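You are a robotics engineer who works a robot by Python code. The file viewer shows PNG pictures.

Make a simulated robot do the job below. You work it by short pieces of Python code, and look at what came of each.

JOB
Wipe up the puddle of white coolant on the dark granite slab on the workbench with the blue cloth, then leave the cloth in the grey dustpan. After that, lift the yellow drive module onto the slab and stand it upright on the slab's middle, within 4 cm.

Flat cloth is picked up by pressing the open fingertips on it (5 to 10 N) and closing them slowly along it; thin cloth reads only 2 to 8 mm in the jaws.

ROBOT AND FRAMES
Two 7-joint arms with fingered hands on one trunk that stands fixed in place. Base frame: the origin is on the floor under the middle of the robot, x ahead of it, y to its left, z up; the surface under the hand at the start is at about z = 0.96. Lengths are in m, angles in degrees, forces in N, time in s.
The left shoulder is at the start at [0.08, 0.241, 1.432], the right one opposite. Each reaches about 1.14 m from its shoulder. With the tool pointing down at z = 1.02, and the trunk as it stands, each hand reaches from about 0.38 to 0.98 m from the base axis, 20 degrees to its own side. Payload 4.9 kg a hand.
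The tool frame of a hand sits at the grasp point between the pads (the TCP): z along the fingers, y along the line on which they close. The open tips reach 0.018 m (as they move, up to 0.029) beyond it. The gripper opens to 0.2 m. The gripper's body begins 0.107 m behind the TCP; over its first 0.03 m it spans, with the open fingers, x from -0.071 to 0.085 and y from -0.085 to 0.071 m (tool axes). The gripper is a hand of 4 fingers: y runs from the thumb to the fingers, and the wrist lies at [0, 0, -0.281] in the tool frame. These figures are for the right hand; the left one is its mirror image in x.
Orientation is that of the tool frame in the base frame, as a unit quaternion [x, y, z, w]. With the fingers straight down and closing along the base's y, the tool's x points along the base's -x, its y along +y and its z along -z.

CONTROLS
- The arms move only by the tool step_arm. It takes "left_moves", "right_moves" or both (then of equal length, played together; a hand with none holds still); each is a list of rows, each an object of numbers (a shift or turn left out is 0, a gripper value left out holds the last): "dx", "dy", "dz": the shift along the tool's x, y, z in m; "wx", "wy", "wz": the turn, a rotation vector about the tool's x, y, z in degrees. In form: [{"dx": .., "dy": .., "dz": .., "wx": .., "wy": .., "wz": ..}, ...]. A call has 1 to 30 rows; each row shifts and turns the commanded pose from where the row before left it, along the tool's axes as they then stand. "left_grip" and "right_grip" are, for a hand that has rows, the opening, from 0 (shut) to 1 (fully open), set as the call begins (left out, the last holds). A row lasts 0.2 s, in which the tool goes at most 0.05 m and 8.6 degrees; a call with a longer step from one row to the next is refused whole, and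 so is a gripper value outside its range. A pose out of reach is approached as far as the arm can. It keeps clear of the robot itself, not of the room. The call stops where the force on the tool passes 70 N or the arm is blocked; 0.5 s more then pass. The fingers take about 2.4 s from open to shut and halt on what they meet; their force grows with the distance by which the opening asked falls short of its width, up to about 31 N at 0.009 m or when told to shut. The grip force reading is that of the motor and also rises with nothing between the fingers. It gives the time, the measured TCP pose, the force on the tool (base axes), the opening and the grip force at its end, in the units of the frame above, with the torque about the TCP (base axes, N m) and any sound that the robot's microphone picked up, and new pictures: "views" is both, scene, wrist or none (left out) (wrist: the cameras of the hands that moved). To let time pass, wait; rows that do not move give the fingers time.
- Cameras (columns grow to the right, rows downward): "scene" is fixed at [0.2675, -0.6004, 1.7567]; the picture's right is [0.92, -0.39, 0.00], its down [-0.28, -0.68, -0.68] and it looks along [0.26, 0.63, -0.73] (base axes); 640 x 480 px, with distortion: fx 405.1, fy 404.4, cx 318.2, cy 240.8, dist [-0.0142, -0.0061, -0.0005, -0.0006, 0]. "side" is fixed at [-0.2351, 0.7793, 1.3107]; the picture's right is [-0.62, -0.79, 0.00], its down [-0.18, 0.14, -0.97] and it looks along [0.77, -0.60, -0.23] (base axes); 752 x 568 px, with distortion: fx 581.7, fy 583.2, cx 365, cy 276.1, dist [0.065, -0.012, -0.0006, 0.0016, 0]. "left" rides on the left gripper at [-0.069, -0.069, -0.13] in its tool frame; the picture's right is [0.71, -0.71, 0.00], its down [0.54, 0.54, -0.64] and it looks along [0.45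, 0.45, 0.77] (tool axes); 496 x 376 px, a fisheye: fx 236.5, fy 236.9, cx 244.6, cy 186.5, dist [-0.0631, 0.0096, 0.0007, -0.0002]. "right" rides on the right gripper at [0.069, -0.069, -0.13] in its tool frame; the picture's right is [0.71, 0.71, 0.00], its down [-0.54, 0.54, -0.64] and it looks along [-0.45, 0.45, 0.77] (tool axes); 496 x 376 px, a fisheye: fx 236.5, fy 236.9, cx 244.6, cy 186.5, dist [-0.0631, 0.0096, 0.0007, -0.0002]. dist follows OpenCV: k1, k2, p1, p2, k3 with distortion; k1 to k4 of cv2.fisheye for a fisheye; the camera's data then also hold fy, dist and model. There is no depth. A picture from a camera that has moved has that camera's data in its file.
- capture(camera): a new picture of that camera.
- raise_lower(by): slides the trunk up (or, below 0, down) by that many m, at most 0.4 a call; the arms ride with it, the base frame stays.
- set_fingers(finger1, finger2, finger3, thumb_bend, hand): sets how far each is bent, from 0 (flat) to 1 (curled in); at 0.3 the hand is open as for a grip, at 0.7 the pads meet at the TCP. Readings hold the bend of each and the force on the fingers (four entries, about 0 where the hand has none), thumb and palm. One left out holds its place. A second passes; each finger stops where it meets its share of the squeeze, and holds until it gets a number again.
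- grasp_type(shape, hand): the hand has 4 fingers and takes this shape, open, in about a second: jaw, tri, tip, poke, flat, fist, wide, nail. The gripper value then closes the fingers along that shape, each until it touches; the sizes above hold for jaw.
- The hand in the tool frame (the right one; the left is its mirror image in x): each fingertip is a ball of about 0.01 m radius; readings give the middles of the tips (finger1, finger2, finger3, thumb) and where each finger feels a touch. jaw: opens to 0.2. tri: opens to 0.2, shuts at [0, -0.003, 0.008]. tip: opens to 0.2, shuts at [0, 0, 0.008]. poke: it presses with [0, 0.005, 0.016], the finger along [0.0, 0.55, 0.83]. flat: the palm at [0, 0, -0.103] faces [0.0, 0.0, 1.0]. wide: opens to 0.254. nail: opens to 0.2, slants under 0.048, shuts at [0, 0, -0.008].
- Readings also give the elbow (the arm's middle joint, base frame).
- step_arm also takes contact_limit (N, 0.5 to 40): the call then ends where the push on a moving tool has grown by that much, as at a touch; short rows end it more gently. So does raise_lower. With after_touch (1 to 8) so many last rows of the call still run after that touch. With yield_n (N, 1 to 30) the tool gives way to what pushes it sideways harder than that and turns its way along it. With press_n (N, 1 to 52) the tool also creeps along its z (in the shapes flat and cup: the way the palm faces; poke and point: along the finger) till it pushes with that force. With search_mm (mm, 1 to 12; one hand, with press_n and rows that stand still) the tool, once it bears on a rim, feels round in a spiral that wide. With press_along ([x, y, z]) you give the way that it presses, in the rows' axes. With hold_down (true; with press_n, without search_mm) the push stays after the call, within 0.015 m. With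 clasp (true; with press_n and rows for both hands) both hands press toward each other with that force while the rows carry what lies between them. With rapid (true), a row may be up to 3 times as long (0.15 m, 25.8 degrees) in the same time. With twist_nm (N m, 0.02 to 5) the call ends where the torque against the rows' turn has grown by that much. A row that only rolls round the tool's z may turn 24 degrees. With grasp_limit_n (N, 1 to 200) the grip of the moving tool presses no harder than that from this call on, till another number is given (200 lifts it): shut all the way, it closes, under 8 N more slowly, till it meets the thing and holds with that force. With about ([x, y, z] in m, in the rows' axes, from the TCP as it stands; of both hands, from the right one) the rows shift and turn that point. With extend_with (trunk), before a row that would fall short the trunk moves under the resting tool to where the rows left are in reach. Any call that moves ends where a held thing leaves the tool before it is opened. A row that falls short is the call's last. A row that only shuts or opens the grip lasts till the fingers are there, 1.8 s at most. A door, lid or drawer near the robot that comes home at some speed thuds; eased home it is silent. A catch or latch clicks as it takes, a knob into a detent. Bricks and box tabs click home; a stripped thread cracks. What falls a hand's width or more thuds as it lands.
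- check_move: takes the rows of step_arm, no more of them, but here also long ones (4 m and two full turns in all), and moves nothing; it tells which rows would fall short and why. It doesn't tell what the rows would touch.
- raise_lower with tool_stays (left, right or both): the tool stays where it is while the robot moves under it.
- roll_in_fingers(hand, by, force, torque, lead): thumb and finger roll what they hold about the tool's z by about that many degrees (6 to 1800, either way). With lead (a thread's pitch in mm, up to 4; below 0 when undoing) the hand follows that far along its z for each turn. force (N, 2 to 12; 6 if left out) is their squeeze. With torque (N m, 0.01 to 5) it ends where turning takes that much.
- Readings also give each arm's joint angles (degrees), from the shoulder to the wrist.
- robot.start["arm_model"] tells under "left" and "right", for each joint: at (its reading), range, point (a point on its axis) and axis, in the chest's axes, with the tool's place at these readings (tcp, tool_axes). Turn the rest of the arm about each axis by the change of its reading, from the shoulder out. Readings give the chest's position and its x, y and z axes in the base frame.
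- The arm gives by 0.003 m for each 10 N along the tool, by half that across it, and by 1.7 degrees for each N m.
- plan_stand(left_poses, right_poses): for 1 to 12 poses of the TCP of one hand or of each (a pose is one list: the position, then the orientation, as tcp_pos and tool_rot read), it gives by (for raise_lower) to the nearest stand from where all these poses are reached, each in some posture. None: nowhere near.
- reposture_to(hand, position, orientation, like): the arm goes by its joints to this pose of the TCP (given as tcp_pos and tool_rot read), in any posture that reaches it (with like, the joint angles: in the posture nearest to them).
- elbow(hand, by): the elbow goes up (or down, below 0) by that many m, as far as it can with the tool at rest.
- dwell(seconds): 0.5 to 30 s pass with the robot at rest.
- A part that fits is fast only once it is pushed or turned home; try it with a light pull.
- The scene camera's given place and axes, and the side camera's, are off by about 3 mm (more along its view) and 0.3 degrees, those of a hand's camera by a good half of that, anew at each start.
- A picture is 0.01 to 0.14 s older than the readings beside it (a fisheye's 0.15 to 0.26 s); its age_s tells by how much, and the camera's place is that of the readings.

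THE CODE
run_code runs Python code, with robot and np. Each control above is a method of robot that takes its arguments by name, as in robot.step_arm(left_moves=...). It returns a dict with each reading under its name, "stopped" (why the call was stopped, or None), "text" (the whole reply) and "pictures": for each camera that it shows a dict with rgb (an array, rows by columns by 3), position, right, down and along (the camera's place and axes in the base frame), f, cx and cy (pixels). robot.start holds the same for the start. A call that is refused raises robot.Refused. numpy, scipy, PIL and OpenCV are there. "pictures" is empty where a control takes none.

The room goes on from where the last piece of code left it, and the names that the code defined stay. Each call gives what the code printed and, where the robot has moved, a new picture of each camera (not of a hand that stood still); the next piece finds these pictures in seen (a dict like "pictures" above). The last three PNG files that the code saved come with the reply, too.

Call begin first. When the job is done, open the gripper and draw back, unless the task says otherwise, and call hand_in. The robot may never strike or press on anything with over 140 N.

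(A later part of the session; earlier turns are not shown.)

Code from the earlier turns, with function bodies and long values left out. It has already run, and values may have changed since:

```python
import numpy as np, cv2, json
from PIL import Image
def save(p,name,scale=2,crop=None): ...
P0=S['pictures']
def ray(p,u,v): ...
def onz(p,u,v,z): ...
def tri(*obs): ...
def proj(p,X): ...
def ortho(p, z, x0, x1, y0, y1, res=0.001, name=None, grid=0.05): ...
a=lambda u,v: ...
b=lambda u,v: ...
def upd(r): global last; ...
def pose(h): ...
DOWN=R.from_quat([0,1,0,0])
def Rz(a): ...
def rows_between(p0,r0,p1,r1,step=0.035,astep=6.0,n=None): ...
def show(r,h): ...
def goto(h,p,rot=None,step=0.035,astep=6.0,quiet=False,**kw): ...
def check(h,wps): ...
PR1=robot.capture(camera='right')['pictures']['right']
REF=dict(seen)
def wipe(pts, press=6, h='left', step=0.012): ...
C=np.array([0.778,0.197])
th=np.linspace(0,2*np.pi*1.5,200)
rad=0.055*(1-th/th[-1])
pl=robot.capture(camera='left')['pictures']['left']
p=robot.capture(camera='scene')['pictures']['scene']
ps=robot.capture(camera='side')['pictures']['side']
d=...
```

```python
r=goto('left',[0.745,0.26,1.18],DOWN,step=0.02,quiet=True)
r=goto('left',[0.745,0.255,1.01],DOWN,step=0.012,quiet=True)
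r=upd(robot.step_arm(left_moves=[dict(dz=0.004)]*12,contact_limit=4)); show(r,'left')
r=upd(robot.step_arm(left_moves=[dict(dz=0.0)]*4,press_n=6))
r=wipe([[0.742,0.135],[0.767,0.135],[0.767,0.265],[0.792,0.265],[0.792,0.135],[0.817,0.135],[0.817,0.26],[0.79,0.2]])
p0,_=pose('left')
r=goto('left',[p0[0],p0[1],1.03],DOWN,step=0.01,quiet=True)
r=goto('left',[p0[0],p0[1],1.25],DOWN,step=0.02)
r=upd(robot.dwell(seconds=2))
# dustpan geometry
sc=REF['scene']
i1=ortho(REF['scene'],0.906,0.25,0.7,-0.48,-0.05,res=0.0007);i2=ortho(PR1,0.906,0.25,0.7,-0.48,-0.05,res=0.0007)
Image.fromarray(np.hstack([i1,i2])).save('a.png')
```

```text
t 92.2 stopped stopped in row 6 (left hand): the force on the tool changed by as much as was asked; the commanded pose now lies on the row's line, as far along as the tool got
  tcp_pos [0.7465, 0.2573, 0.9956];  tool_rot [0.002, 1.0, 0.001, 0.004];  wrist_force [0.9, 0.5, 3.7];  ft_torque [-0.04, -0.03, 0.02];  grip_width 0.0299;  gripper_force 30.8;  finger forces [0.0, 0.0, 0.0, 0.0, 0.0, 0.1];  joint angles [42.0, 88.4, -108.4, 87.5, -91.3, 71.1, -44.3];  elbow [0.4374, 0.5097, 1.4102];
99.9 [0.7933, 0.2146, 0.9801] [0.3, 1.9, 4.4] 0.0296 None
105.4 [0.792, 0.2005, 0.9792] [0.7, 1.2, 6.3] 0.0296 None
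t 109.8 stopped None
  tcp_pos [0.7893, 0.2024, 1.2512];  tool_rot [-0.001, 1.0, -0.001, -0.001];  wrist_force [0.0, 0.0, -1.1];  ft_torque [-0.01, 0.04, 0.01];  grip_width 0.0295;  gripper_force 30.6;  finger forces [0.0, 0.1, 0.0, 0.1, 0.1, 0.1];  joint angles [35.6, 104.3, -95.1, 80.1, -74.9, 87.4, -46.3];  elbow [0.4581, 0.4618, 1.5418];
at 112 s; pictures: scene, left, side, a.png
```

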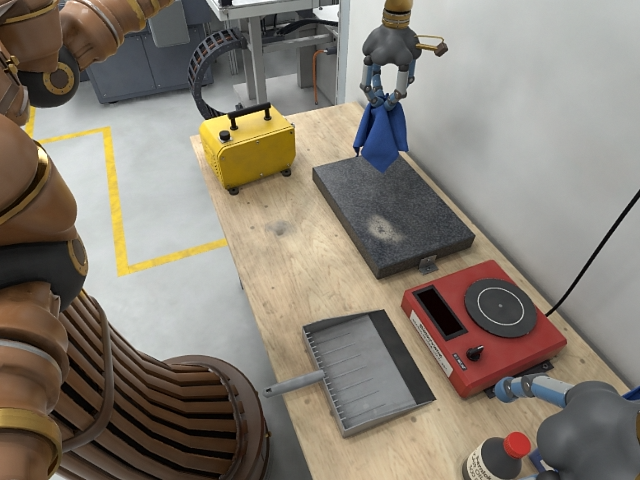

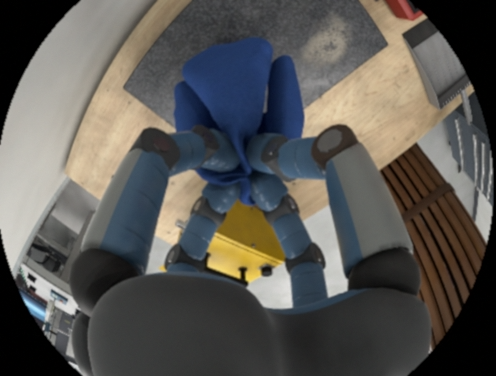

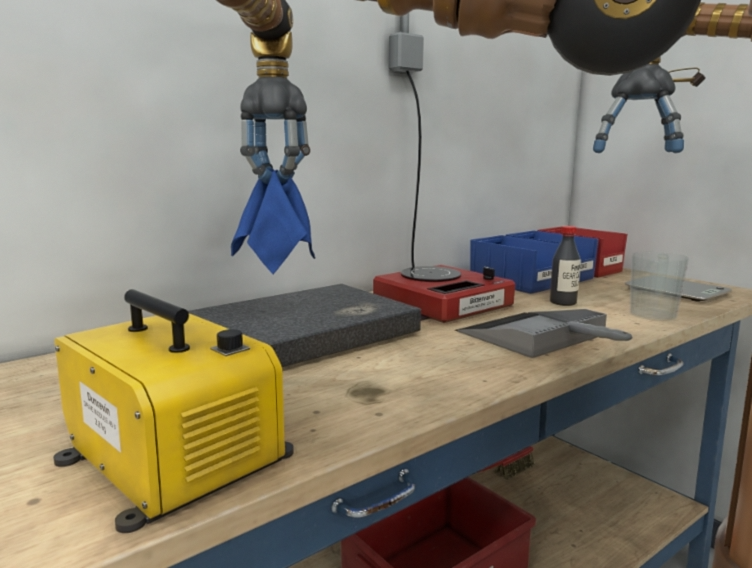

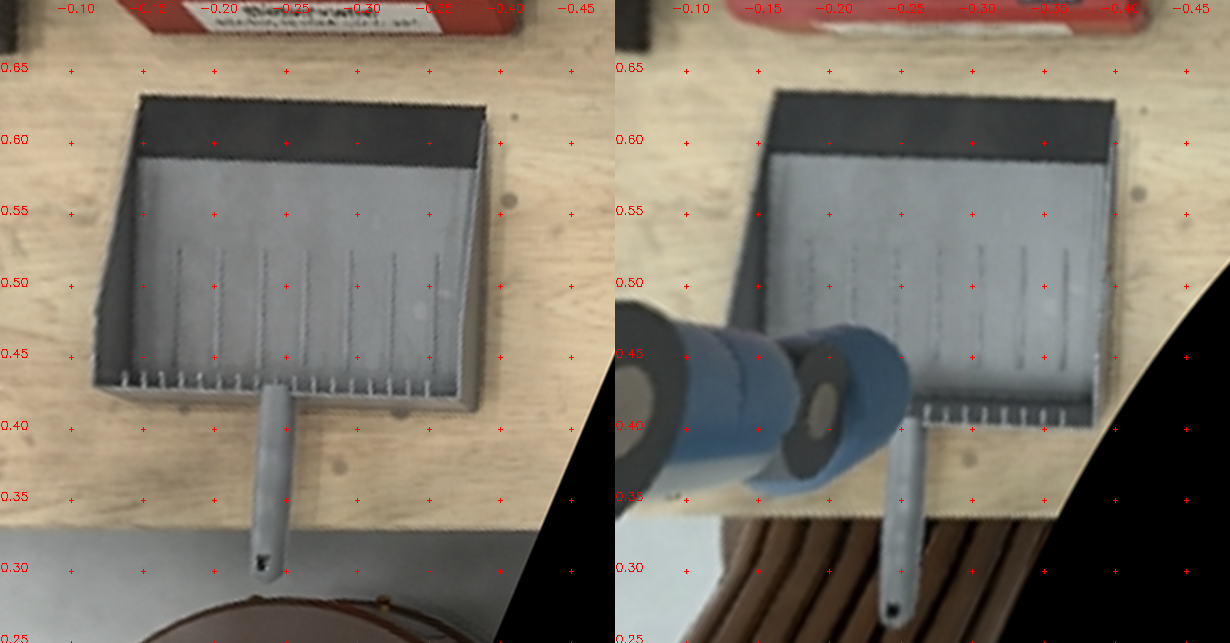

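```python
check('left',[([0.6,0.02,1.22],DOWN),([0.51,-0.268,1.2],DOWN),([0.51,-0.268,0.95],DOWN)])
r=goto('left',[0.6,0.02,1.22],DOWN,step=0.025,quiet=True)
r=goto('left',[0.51,-0.268,1.2],DOWN,step=0.025)
r=goto('left',[0.51,-0.268,1.11],DOWN,step=0.015)
```

```text
every row is in reach
left fingertips at the last pose, as now bent (base frame): [[0.528, -0.268, 0.946], [0.511, -0.253, 0.947], [0.498, -0.27, 0.948], [0.512, -0.285, 0.946]]
t 117.6 stopped None
  tcp_pos [0.5106, -0.269, 1.2041];  tool_rot [-0.002, 1.0, -0.001, 0.002];  wrist_force [0.1, 0.3, 0.2];  ft_torque [-0.01, -0.03, 0.0];  grip_width 0.0295;  gripper_force 31.1;  finger forces [0.0, 0.0, 0.0, 0.0, 0.1, 0.0];  joint angles [-6.8, 104.4, -98.6, 91.2, -76.0, 81.0, 6.1];  elbow [0.5091, 0.1464, 1.5397];
t 119.5 stopped None
  tcp_pos [0.5069, -0.2694, 1.1102];  tool_rot [0.003, 1.0, -0.002, 0.0];  wrist_force [0.0, 0.3, -0.9];  ft_torque [0.02, -0.01, 0.01];  grip_width 0.0295;  gripper_force 30.6;  finger forces [0.0, 0.1, 0.1, 0.1, 0.0, 0.0];  joint angles [-7.8, 98.4, -104.1, 91.8, -82.0, 75.4, 7.3];  elbow [0.5115, 0.1409, 1.4893];
at 120 s; pictures: scene, left, side
```

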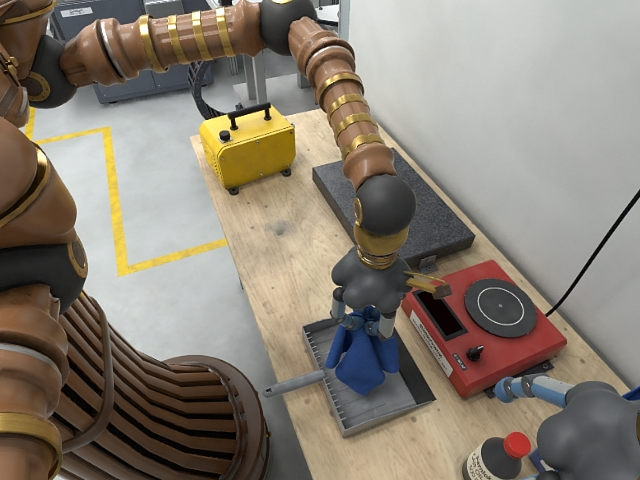

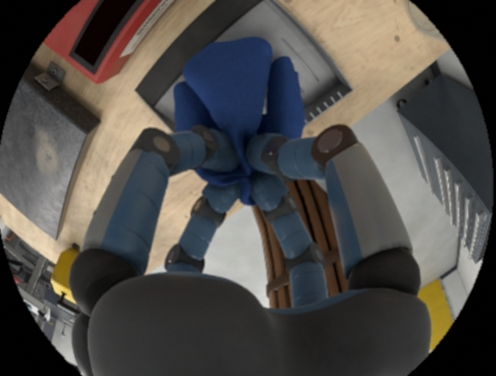

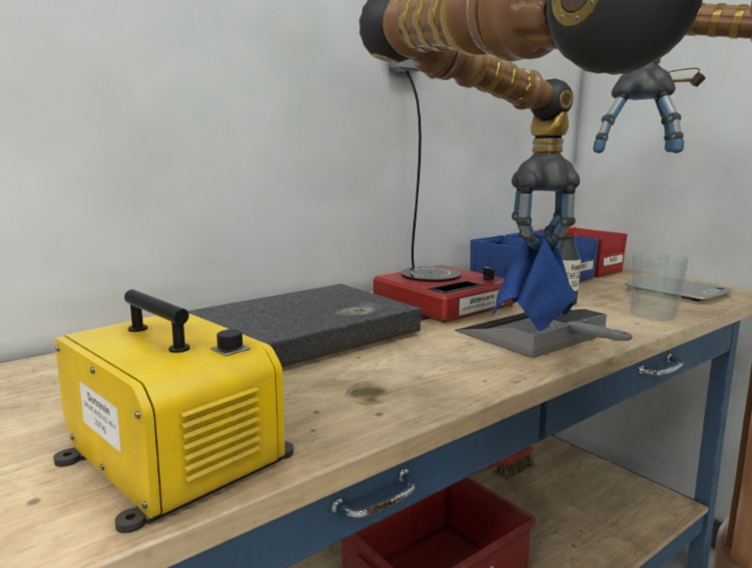

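```python
r=goto('left',[0.515,-0.268,1.05],DOWN,step=0.01,quiet=True)
pa=robot.capture(camera='scene')['pictures']['scene']
r=goto('left',[0.512,-0.268,0.965],DOWN,step=0.008,contact_limit=4)
pb=robot.capture(camera='scene')['pictures']['scene']
ps=robot.capture(camera='side')['pictures']['side']
Image.fromarray(cv2.resize(np.hstack([pa['rgb'][270:450,260:460],pb['rgb'][270:450,260:460]]),None,fx=3.5,fy=3.5,interpolation=cv2.INTER_CUBIC)).save('a.png')
save(ps,'b.png',5,(440,250,650,380))
```

```text
t 127.4 stopped None
  tcp_pos [0.5114, -0.2683, 0.9647];  tool_rot [-0.001, 1.0, -0.001, -0.003];  wrist_force [0.1, 0.5, 0.3];  ft_torque [-0.01, -0.02, 0.02];  grip_width 0.0295;  gripper_force 31.5;  finger forces [0.0, 0.1, 0.2, 0.0, 0.1, 0.0];  joint angles [-10.7, 88.2, -112.1, 85.6, -90.2, 67.7, 6.7];  elbow [0.5119, 0.1208, 1.4046];
at 128 s; pictures: scene, left, side, a.png, b.png
```

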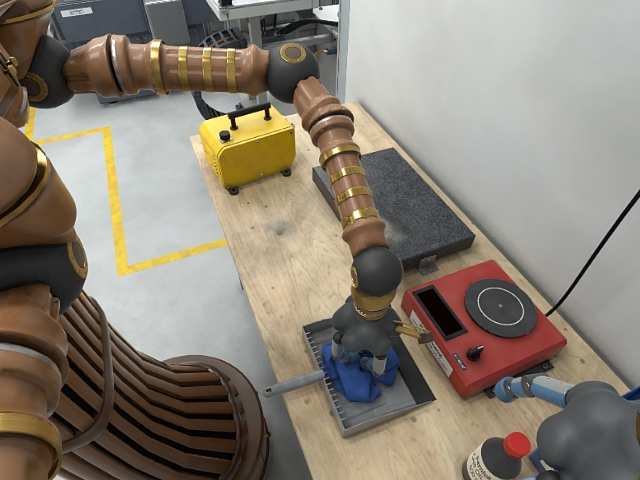

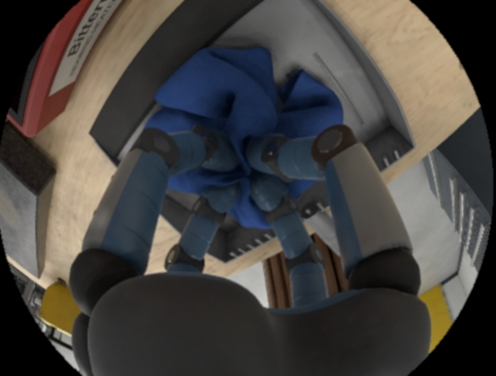

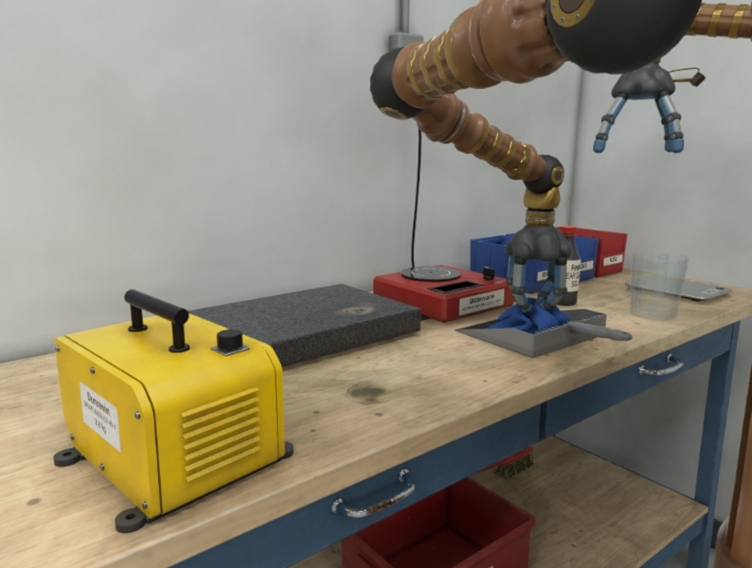

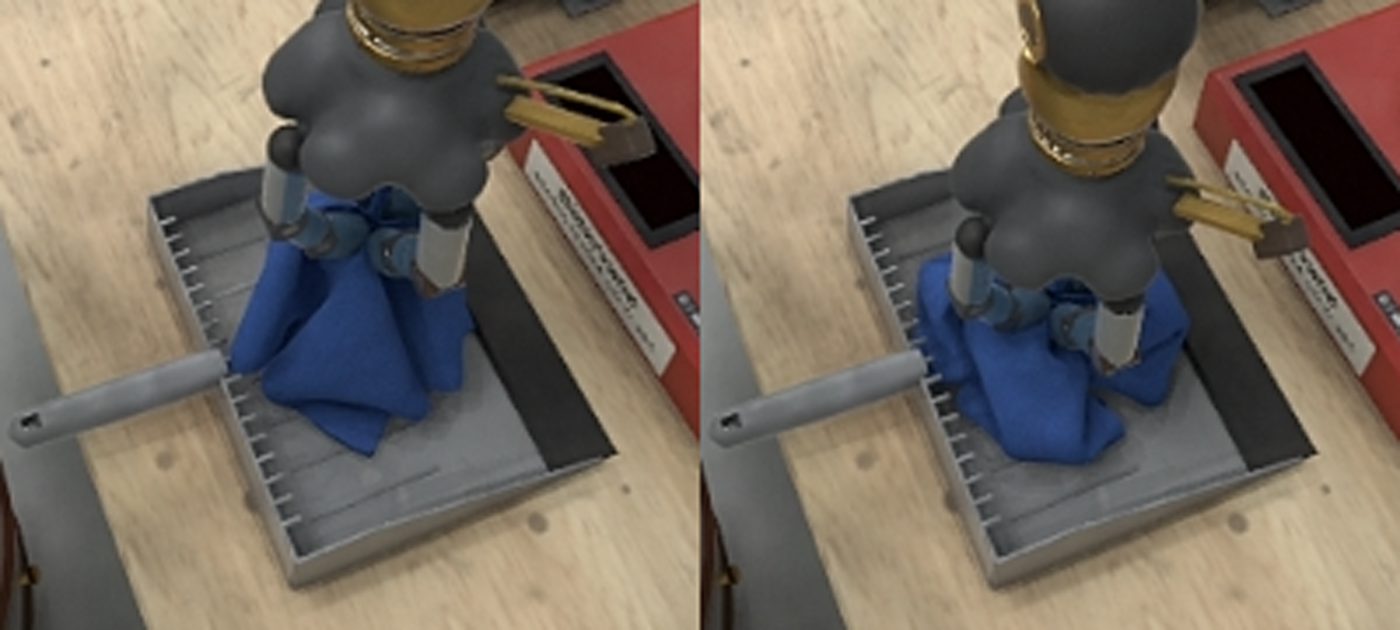

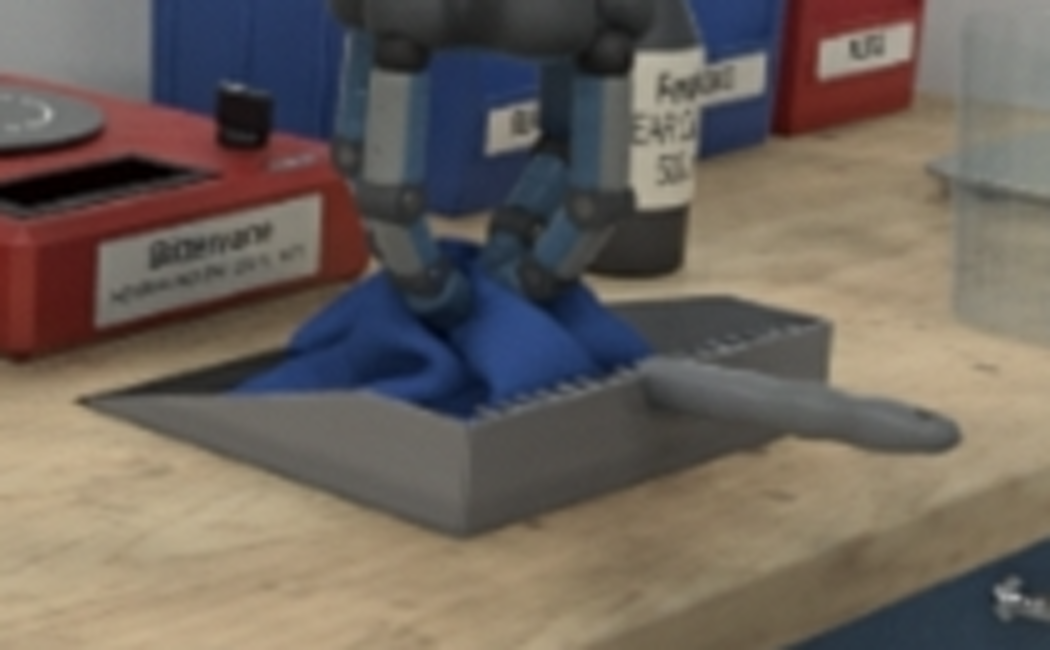

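```python
r=goto('left',[0.512,-0.268,0.955],DOWN,step=0.005,contact_limit=3,quiet=True)
r=upd(robot.step_arm(left_moves=[dict(dz=0.0)]*6,left_grip=0.35)); show(r,'left')
r=goto('left',[0.512,-0.268,1.01],DOWN,step=0.008,quiet=True)
r=goto('left',[0.512,-0.268,1.16],DOWN,step=0.02,left_grip=0.6)
```

```text
t 132.8 stopped None
  tcp_pos [0.5152, -0.2682, 0.9569];  tool_rot [-0.001, 1.0, 0.002, 0.004];  wrist_force [0.5, 0.0, 0.7];  ft_torque [-0.03, 0.03, -0.03];  grip_width 0.064;  gripper_force 1.2;  finger forces [0.0, 0.0, 0.0, 0.0, 0.1, 0.0];  joint angles [-11.2, 87.8, -112.8, 85.0, -91.0, 67.3, 7.0];  elbow [0.5092, 0.1205, 1.4018];
t 136.7 stopped None
  tcp_pos [0.5122, -0.2667, 1.1613];  tool_rot [-0.002, 1.0, -0.001, 0.001];  wrist_force [-0.7, -0.1, -0.3];  ft_torque [0.02, 0.01, -0.04];  grip_width 0.1196;  gripper_force 0.0;  finger forces [0.0, 0.0, 0.0, 0.0, 0.0, 0.1];  joint angles [-7.0, 101.6, -101.2, 91.6, -78.8, 78.5, 6.6];  elbow [0.5112, 0.1466, 1.5175];
at 137 s; pictures: scene, left, side
```

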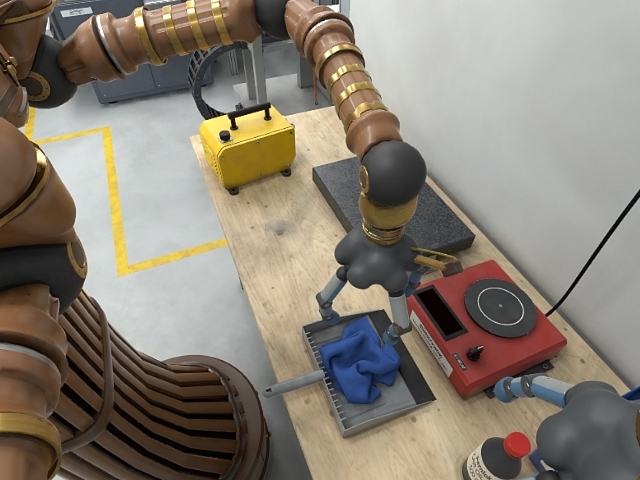

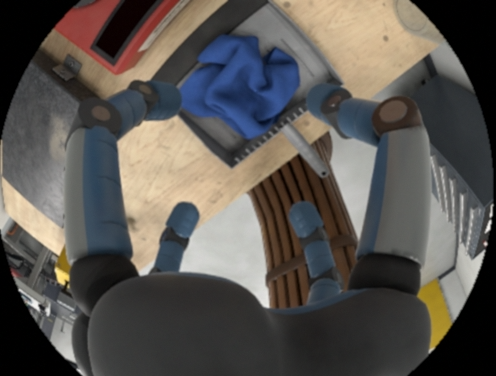

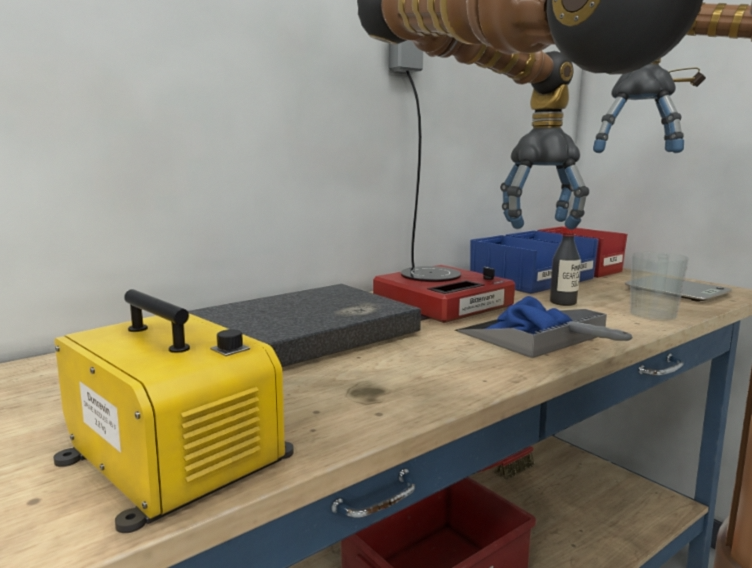

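```python
r=goto('left',[0.6,-0.05,1.22],DOWN,quiet=True,left_grip=1.0)
r=goto('left',[0.84,0.13,1.2],DOWN,quiet=True)
robot.dwell(seconds=0.6)
PS1=robot.capture(camera='left')['pictures']['left']
ortho(PS1,0.96,0.62,1.0,-0.12,0.42,res=0.0005,name='a.png',grid=0.05)
r=goto('left',[0.62,0.40,1.27],DOWN,quiet=True)
robot.dwell(seconds=0.6)
PM1=robot.capture(camera='left')['pictures']['left']
r=goto('left',[0.52,0.545,1.24],DOWN)
robot.dwell(seconds=0.6)
PM2=robot.capture(camera='left')['pictures']['left']
save(PM1,'b.png',4,(120,60,400,300));save(PM2,'c.png',4,(100,0,400,260))
```

```text
t 148.1 stopped None
  tcp_pos [0.5188, 0.5439, 1.2416];  tool_rot [0.0, 1.0, 0.0, -0.001];  wrist_force [-0.5, 0.6, -0.7];  ft_torque [-0.03, 0.02, 0.02];  grip_width 0.1988;  gripper_force 0.1;  finger forces [0.0, 0.1, 0.0, 0.0, 0.0, 0.0];  joint angles [89.8, 105.3, -89.4, 114.2, -75.8, 84.3, -66.2];  elbow [0.1236, 0.6694, 1.5539];
at 149 s; pictures: scene, left, side, a.png, b.png, c.png
```

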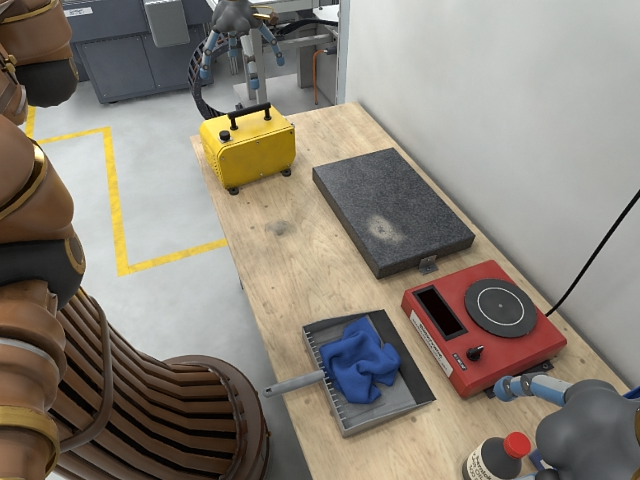

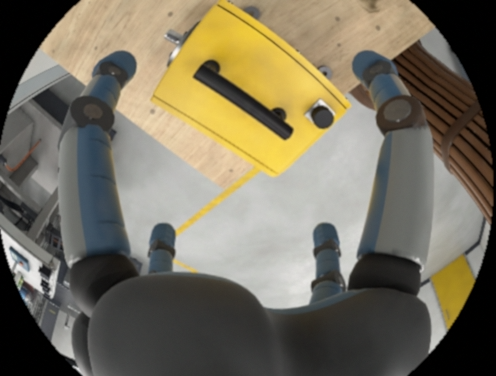

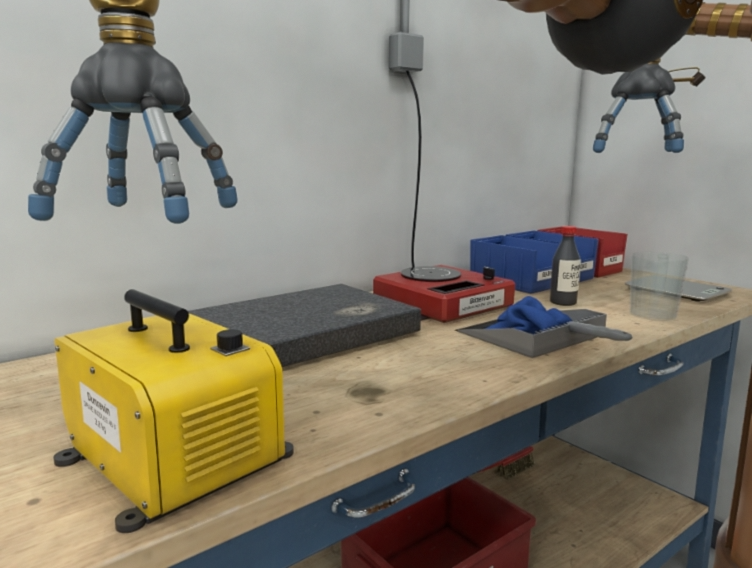

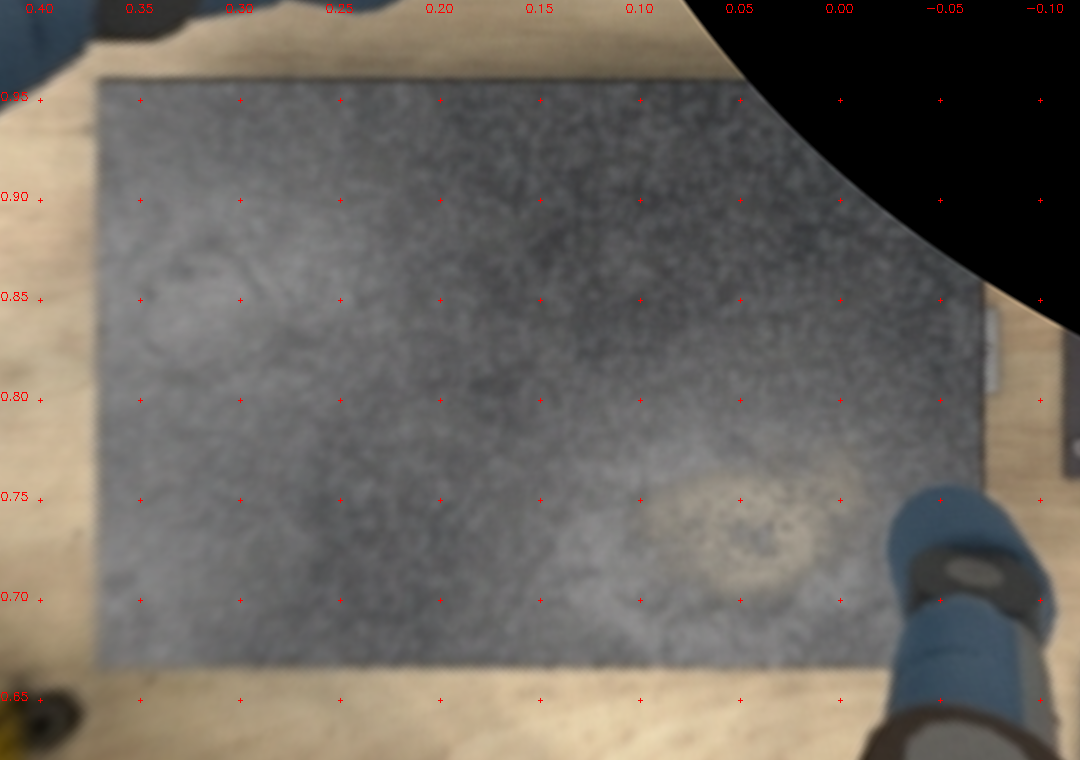

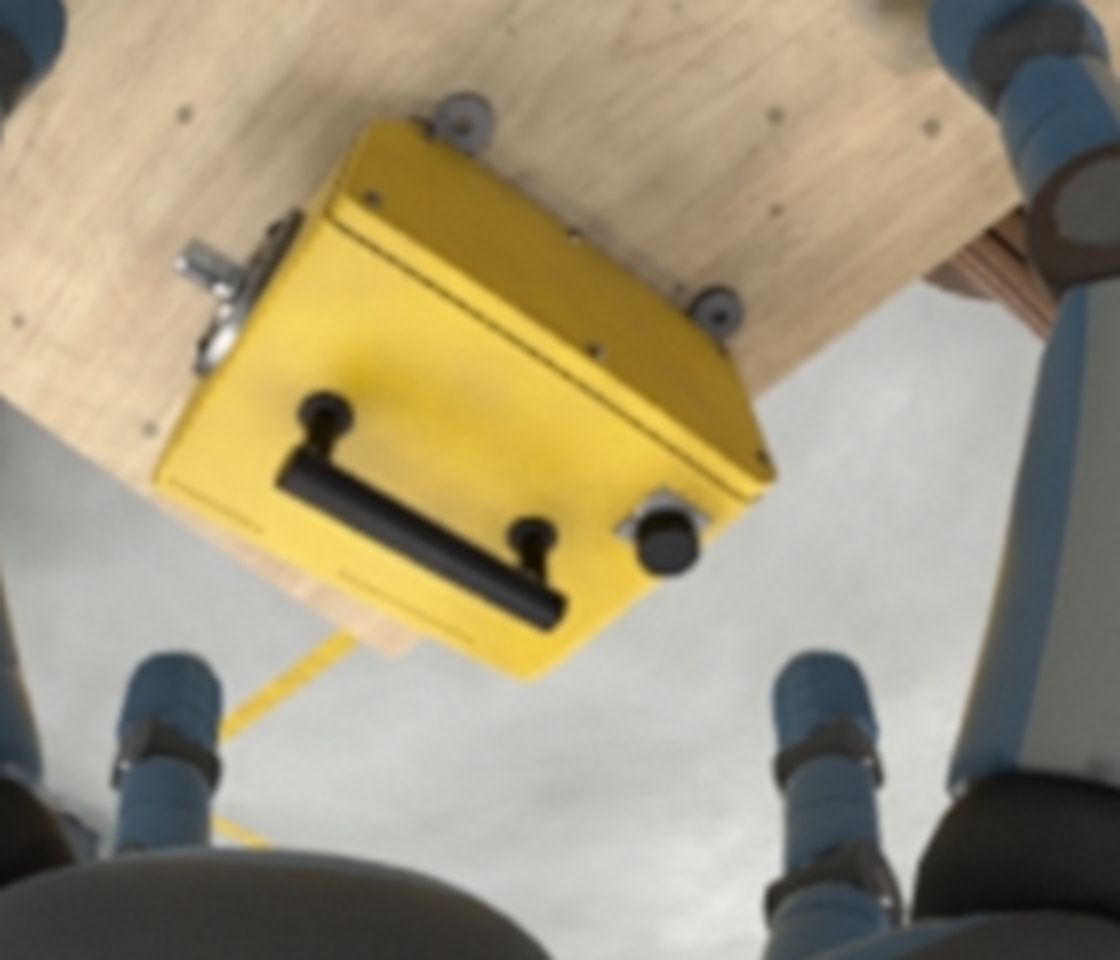

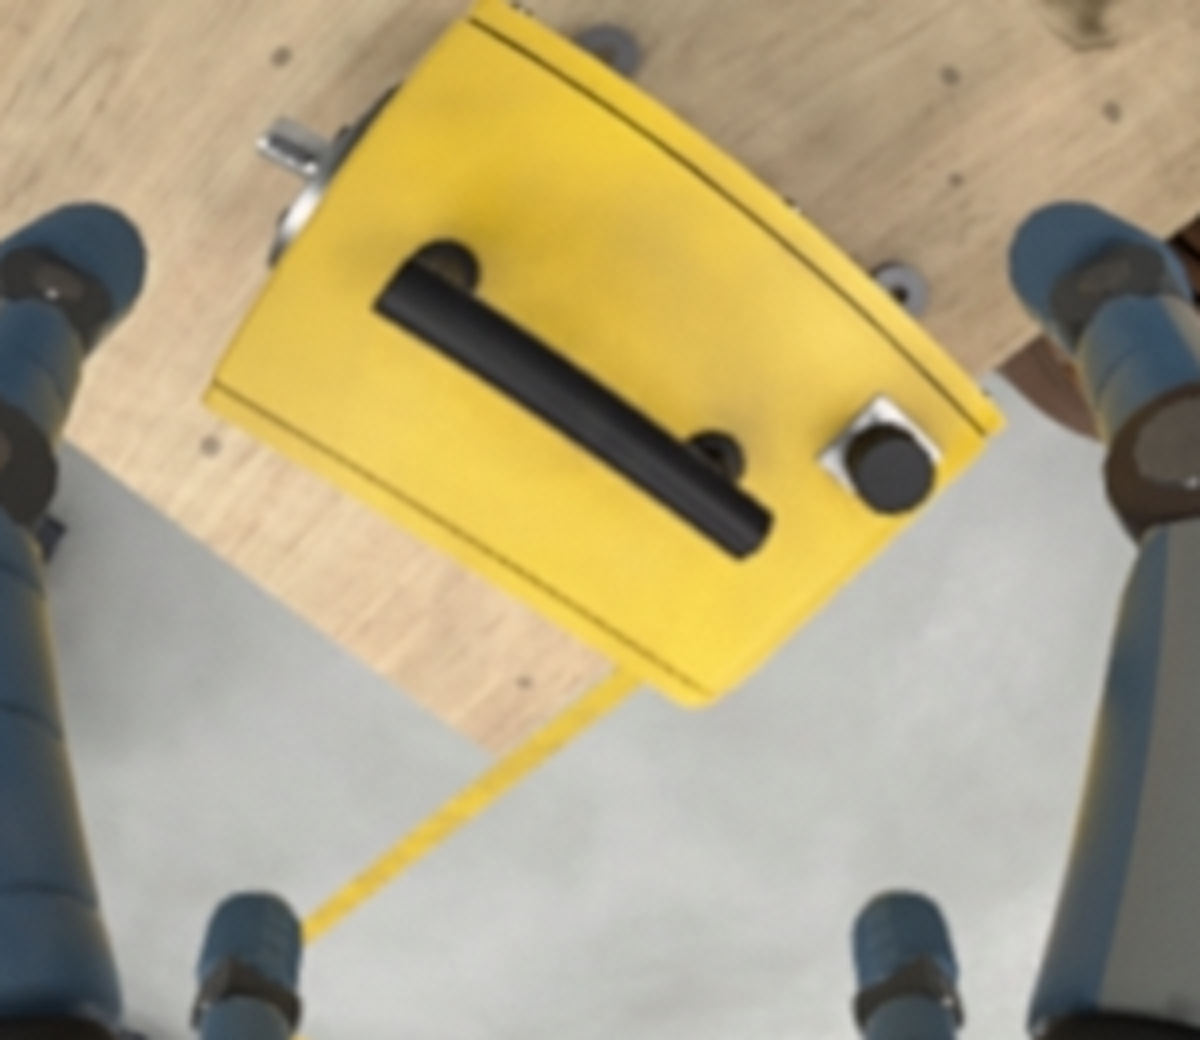

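```python
m1=lambda u,v:(PM1,120+(u+.5)/4-.5,60+(v+.5)/4-.5)
m2=lambda u,v:(PM2,100+(u+.5)/4-.5,(v+.5)/4-.5)
l0=lambda u,v:(P0['left'],(u+.5)/3-.5,(v+.5)/3-.5)
print('bar far',tri(m1(288,468),m2(392,286),l0(703,582)), tri(m1(288,468),m2(392,286),b(258,190),a(299,74)))
print('bar near',tri(m1(556,613),m2(755,538),l0(866,668)), tri(m1(556,613),m2(755,538),b(364,232),a(178,106)))
print('post far base',tri(m1(326,415),m2(445,274),l0(717,543),b(275,257),a(293,115)))
print('post near base',tri(m1(532,538),m2(714,460),l0(845,620),b(358,297),a(192,144)))
print('knob top',tri(m1(668,547),m2(893,475),l0(934,626),b(459,266),a(163,161)))
print('foot far R',tri(m1(463,124),l0(792,332),a(349,274)))
print('foot near R',tri(m1(717,314),l0(954,460),a(191,330),m2(900,292)))
print('foot far L',onz(*b(134,510),0.916),'near L',onz(*b(261,634),0.916))
i1=ortho(PM2,1.063,0.35,0.7,0.4,0.7,res=0.0005);i2=ortho(PM2,1.107,0.35,0.7,0.4,0.7,res=0.0005)
Image.fromarray(np.hstack([i1,i2])).save('a.png')
save(seen['side'],'b.png',6,(110,275,260,375))
```

```text
bar far (array([0.5899, 0.5491, 1.1043]), [0.0007, 0.0007, 0.0005]) (array([0.5887, 0.5518, 1.1054]), [0.0033, 0.0033, 0.0035, 0.0076])
bar near (array([0.4522, 0.5312, 1.1012]), [0.0006, 0.0006, 0.0004]) (array([0.4525, 0.5323, 1.1057]), [0.0034, 0.0025, 0.0056, 0.0099])
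post far base (array([0.5782, 0.5494, 1.0595]), [0.0031, 0.003, 0.0016, 0.0042, 0.0091])
post near base (array([0.4628, 0.5346, 1.0596]), [0.0023, 0.0046, 0.0015, 0.0041, 0.0095])
knob top (array([0.4241, 0.4845, 1.0778]), [0.0039, 0.0021, 0.003, 0.0029, 0.0103])
foot far R (array([0.6003, 0.4474, 0.9172]), [0.0034, 0.0052, 0.0083])
foot near R (array([0.4136, 0.4235, 0.9132]), [0.0034, 0.0049, 0.0099, 0.0023])
foot far L [0.5455 0.6566 0.916 ] near L [0.3634 0.6325 0.916 ]
at 149 s; pictures: a.png, b.png
```

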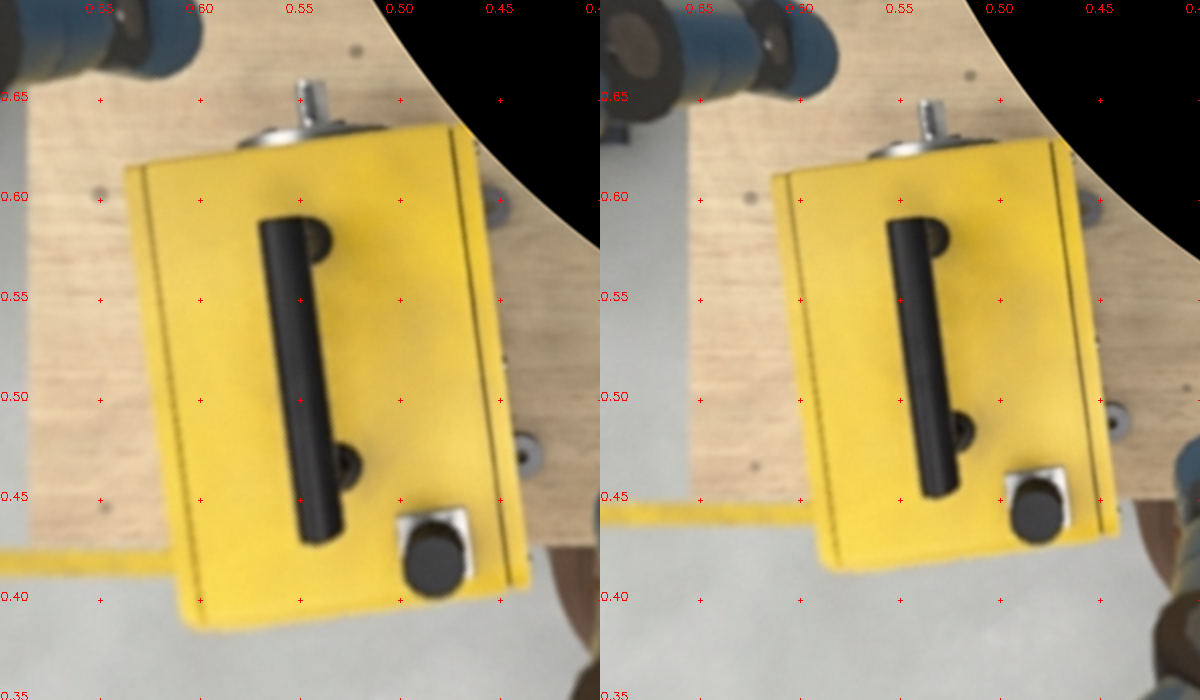

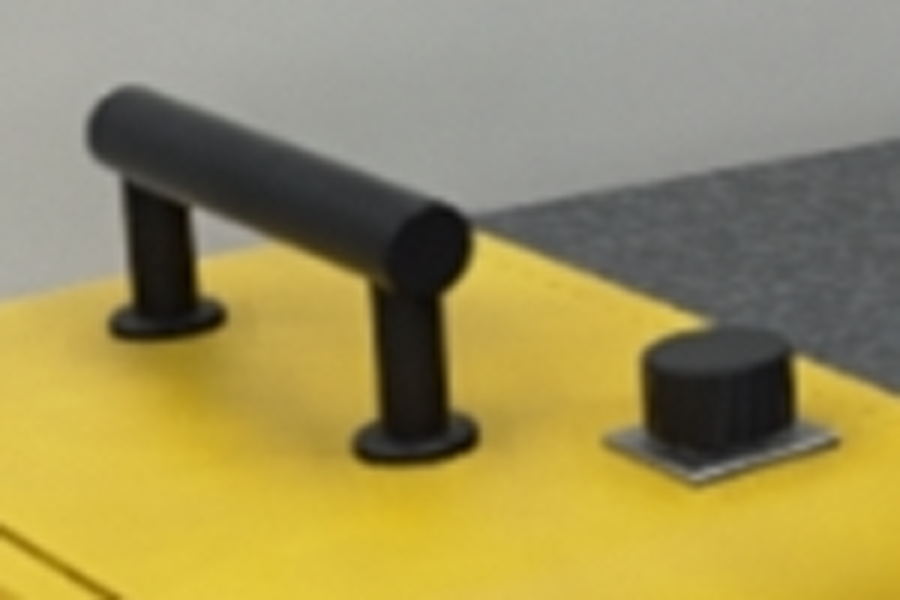

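```python
YB=7.4
G=Rz(YB-45)*DOWN; GP=Rz(45)*DOWN
ax=np.array([np.cos(np.radians(YB)),np.sin(np.radians(YB)),0]); ay=np.array([-ax[1],ax[0],0])
HC=np.array([0.521,0.540,1.103])
g=HC-0.004*ax
check('left',[([g[0],g[1],1.2],G),([g[0],g[1],1.08],G),([g[0],g[1],1.2],G),([0.62,0.33,1.2],GP),([0.813,0.17,1.2],GP),([0.813,0.17,1.13],GP)])
r=goto('left',[g[0],g[1],1.2],G,left_grip=0.45,quiet=True)
r=goto('left',[g[0],g[1],1.14],G,step=0.015)
robot.dwell(seconds=0.6)
PM3=robot.capture(camera='left')['pictures']['left']
im=cv2.resize(PM3['rgb'],None,fx=3,fy=3,interpolation=cv2.INTER_CUBIC)
for s in (-0.0695,-0.058,0,0.058,0.0695):
    u,v=proj(PM3,HC+s*ax)[0]; cv2.drawMarker(im,(int(u*3+1),int(v*3+1)),(255,0,0),0,14,1)
Image.fromarray(im).save('a.png')
```

```text
every row is in reach
left fingertips at the last pose, as now bent (base frame): [[0.892, 0.248, 1.122], [0.737, 0.247, 1.122], [0.738, 0.091, 1.121], [0.893, 0.092, 1.122]]
t 152.5 stopped None
  tcp_pos [0.5166, 0.5373, 1.1429];  tool_rot [0.319, 0.948, -0.001, -0.001];  wrist_force [-0.1, 0.4, 0.3];  ft_torque [-0.02, -0.01, -0.01];  grip_width 0.0903;  gripper_force 0.1;  finger forces [0.0, 0.0, 0.1, 0.0, 0.1, 0.1];  joint angles [88.9, 96.6, -96.1, 116.1, -86.6, 81.5, -100.7];  elbow [0.1323, 0.6861, 1.4833];
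at 153 s; pictures: scene, left, side, a.png
```

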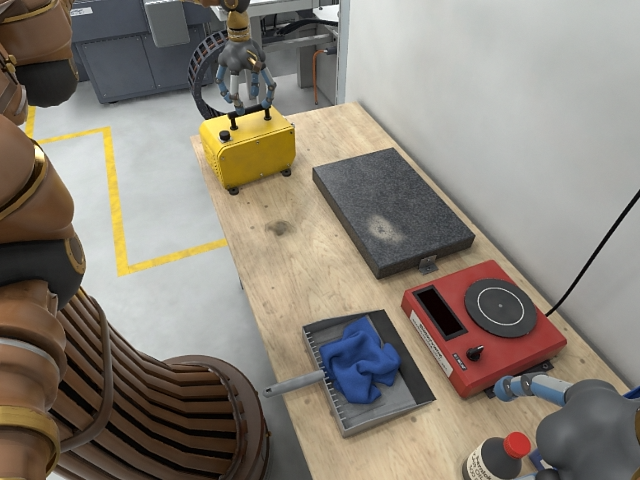

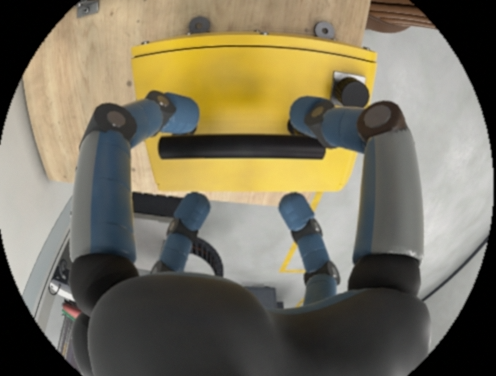

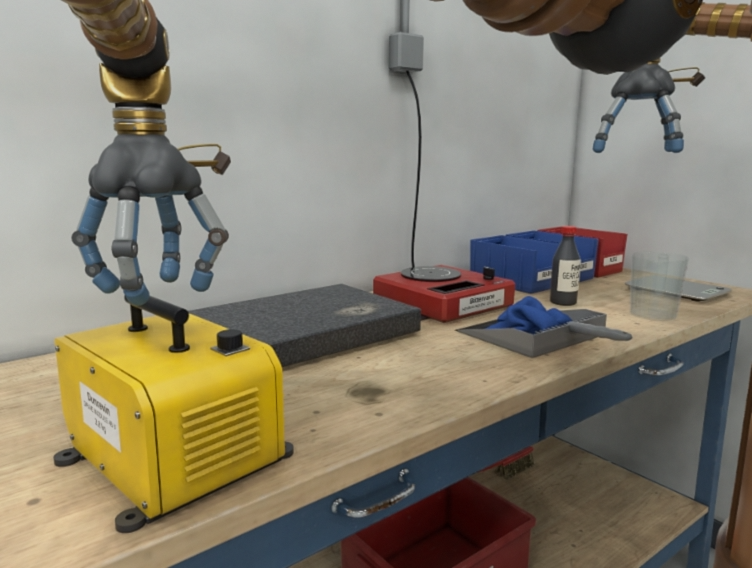

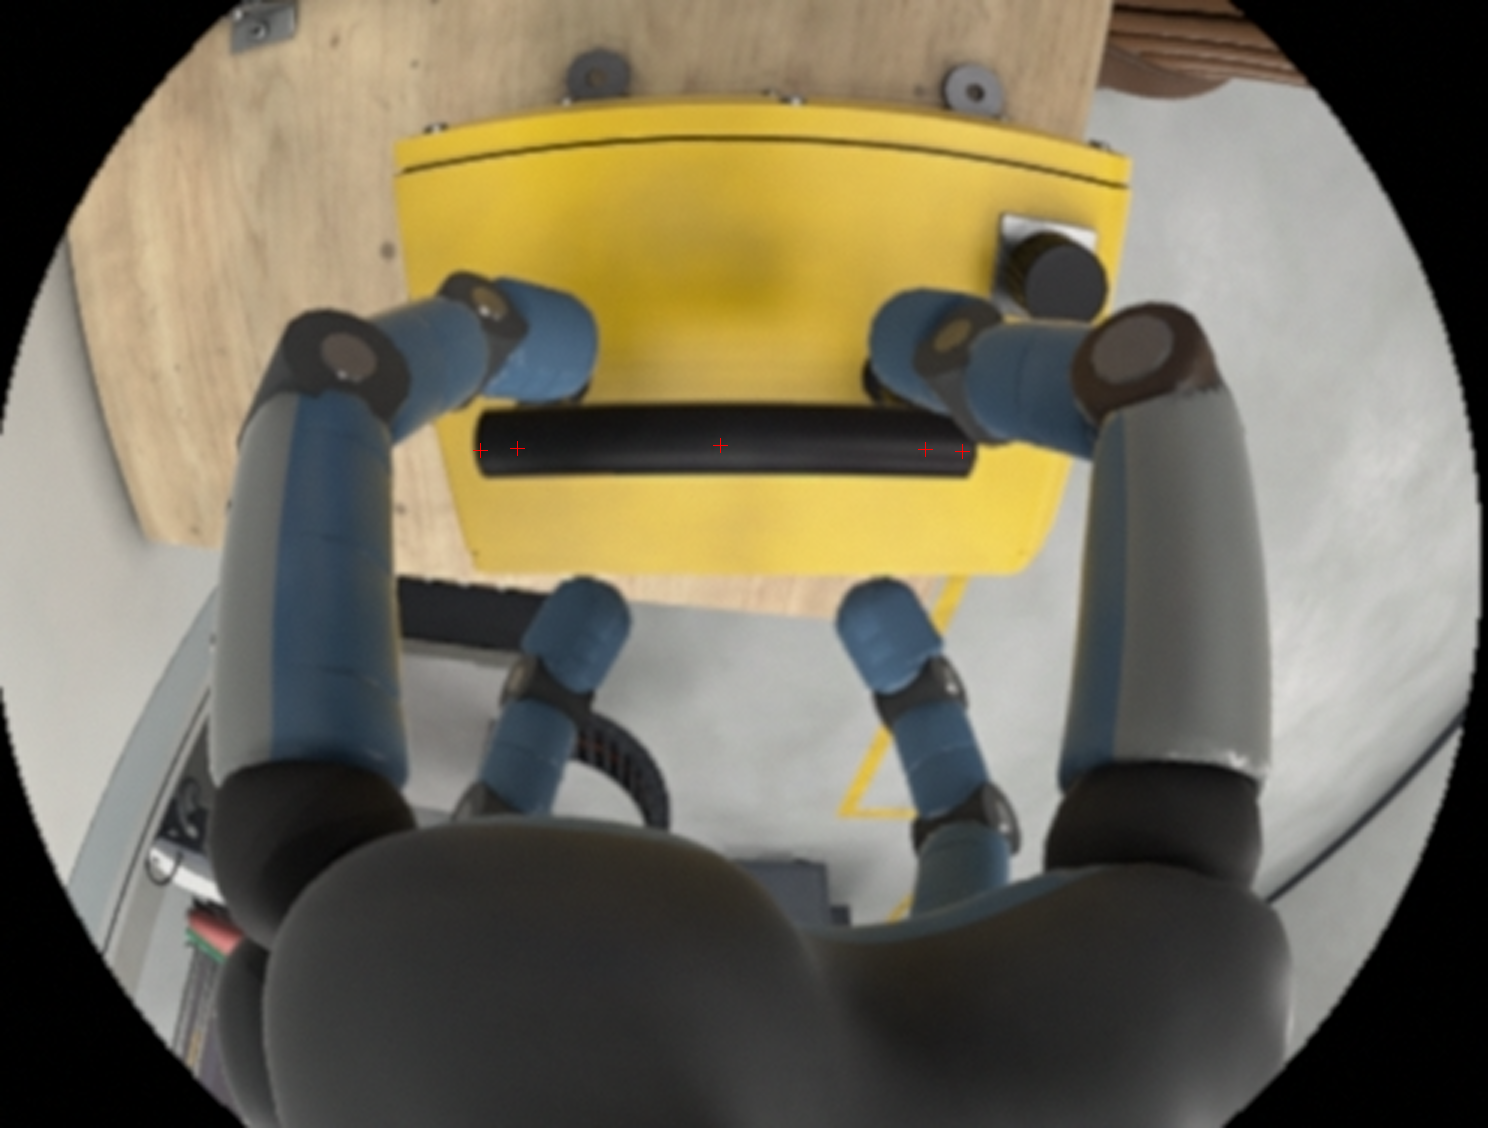

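```python
r=goto('left',[g[0],g[1]-0.0005,1.083],G,step=0.005,contact_limit=4)
p0,_=pose('left')
if not r['stopped']:
    r=goto('left',[g[0],g[1]-0.0005,1.083],G,step=0.005,contact_limit=4)
    for gg in (0.25,0.12,0.0):
        r=upd(robot.step_arm(left_moves=[dict(dz=0.0)]*4,left_grip=gg)); show(r,'left'); print(r['left_fingertips'])
    print(r['text'])
save(robot.capture(camera='side')['pictures']['side'],'a.png',5,(70,210,270,380))
```

```text
t 156.0 stopped None
  tcp_pos [0.5158, 0.5402, 1.08];  tool_rot [0.324, 0.946, 0.003, -0.001];  wrist_force [0.5, 1.1, 0.1];  ft_torque [0.0, 0.03, -0.02];  grip_width 0.0903;  gripper_force 0.1;  finger forces [0.0, 0.1, 0.1, 0.0, 0.0, 0.0];  joint angles [88.2, 93.0, -101.9, 115.4, -92.8, 78.1, -100.5];  elbow [0.1345, 0.6862, 1.4502];
t 156.6 stopped None
  tcp_pos [0.5173, 0.54, 1.0827];  tool_rot [0.323, 0.946, -0.002, 0.003];  wrist_force [-0.5, 0.5, 0.3];  ft_torque [0.01, 0.02, 0.0];  grip_width 0.0903;  gripper_force 0.1;  finger forces [0.1, 0.0, 0.1, 0.0, 0.0, 0.0];  joint angles [88.4, 92.9, -101.4, 115.2, -92.1, 78.0, -101.1];  elbow [0.1314, 0.6866, 1.4485];
t 158.6 stopped None
  tcp_pos [0.5173, 0.54, 1.0825];  tool_rot [0.324, 0.946, -0.001, 0.003];  wrist_force [0.2, 0.3, 0.1];  ft_torque [-0.03, 0.02, 0.0];  grip_width 0.0498;  gripper_force 0.1;  finger forces [0.0, 0.0, 0.0, 0.1, 0.0, 0.0];  joint angles [88.4, 92.9, -101.4, 115.2, -92.1, 78.0, -101.1];  elbow [0.1314, 0.6866, 1.4485];
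[[-0.0328, 0.0002, 0.0085], [0.0003, 0.0343, 0.0076], [0.0344, -0.0006, 0.0079], [0.0002, -0.0343, 0.0075]]
t 160.4 stopped None
  tcp_pos [0.5173, 0.54, 1.0825];  tool_rot [0.324, 0.946, -0.001, 0.003];  wrist_force [0.1, -0.2, -0.7];  ft_torque [-0.03, 0.0, -0.03];  grip_width 0.0247;  gripper_force 0.0;  finger forces [0.1, 0.0, 0.0, 0.0, 0.1, 0.0];  joint angles [88.4, 92.9, -101.4, 115.2, -92.1, 78.0, -101.1];  elbow [0.1314, 0.6866, 1.4485];
[[-0.0216, 0.0007, 0.0086], [-0.0005, 0.0226, 0.0076], [0.0216, 0.0001, 0.0072], [-0.0004, -0.0217, 0.0079]]
t 162.6 stopped None
  tcp_pos [0.516, 0.5399, 1.0827];  tool_rot [0.324, 0.946, 0.0, 0.003];  wrist_force [-2.2, -3.7, 0.2];  ft_torque [0.06, -0.07, 0.05];  grip_width 0.0029;  gripper_force 31.2;  finger forces [0.0, 0.0, 0.8, 0.0, 3.6, 0.0];  joint angles [88.4, 92.9, -101.5, 115.4, -92.3, 77.9, -100.8];  elbow [0.1314, 0.6866, 1.4485];
[[-0.0086, -0.001, 0.0068], [-0.0003, 0.009, 0.0076], [0.0077, -0.0001, 0.0085], [0.0, -0.0123, 0.0067]]
time: 162.6
left_tcp_pos: [0.516, 0.5399, 1.0827]
left_tool_rot: [0.324, 0.946, 0.0, 0.003]
left_wrist_force: [-2.2, -3.7, 0.2]
left_mean force: [-0.55, -1.16, -0.27]
left_ft_torque: [0.06, -0.07, 0.05]
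left_grip_width: 0.0029
left_gripper_force: 31.2
left_shape: jaw
left_bend: [0.71, 0.7, 0.7, 0.68]
left_finger forces: [0.0, 0.0, 0.8, 0.0, 3.6, 0.0]
left_fingertips: [[-0.0086, -0.001, 0.0068], [-0.0003, 0.009, 0.0076], [0.0077, -0.0001, 0.0085], [0.0, -0.0123, 0.0067]]
left_touch: [-, -, [0.0208, -0.0075, -0.0172], [0.0057, -0.0197, -0.0171]]
left_joint angles: [88.4, 92.9, -101.5, 115.4, -92.3, 77.9, -100.8]
left_elbow: [0.1314, 0.6866, 1.4485]
right_tcp_pos: [0.5147, -0.6228, 1.3024]
right_tool_rot: [0.128, 0.992, 0.003, 0.002]
right_wrist_force: [0.0, 0.1, 0.1]
right_mean force: [0.0, -0.25, 0.14]
right_ft_torque: [0.0, -0.02, 0.0]
right_grip_width: 0.1999
right_gripper_force: 0.0
right_shape: jaw
right_bend: [0.3, 0.3, 0.3, 0.3]
right_finger forces: [0.0, 0.1, 0.0, 0.0, 0.0, 0.1]
right_fingertips: [[0.1094, -0.0005, 0.0074], [-0.0006, 0.1091, 0.0077], [-0.1094, -0.0001, 0.0081], [0.0, -0.1097, 0.0083]]
right_joint angles: [91.3, 96.7, -76.5, 104.1, 100.2, -100.9, -60.7]
right_elbow: [0.11, -0.6876, 1.4985]
left joints allow a turn about the tool's z of: [70.0, -270.0]
trunk travel left (down, up): [-0.452, 0.388]
chest position: [0.0041, -0.0002, 1.4342]
chest axes: [[1.0, 0.0, -0.0026], [0.0, 1.0, 0.0004], [0.0026, -0.0004, 1.0]]
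at 163 s; pictures: scene, left, side, a.png
```

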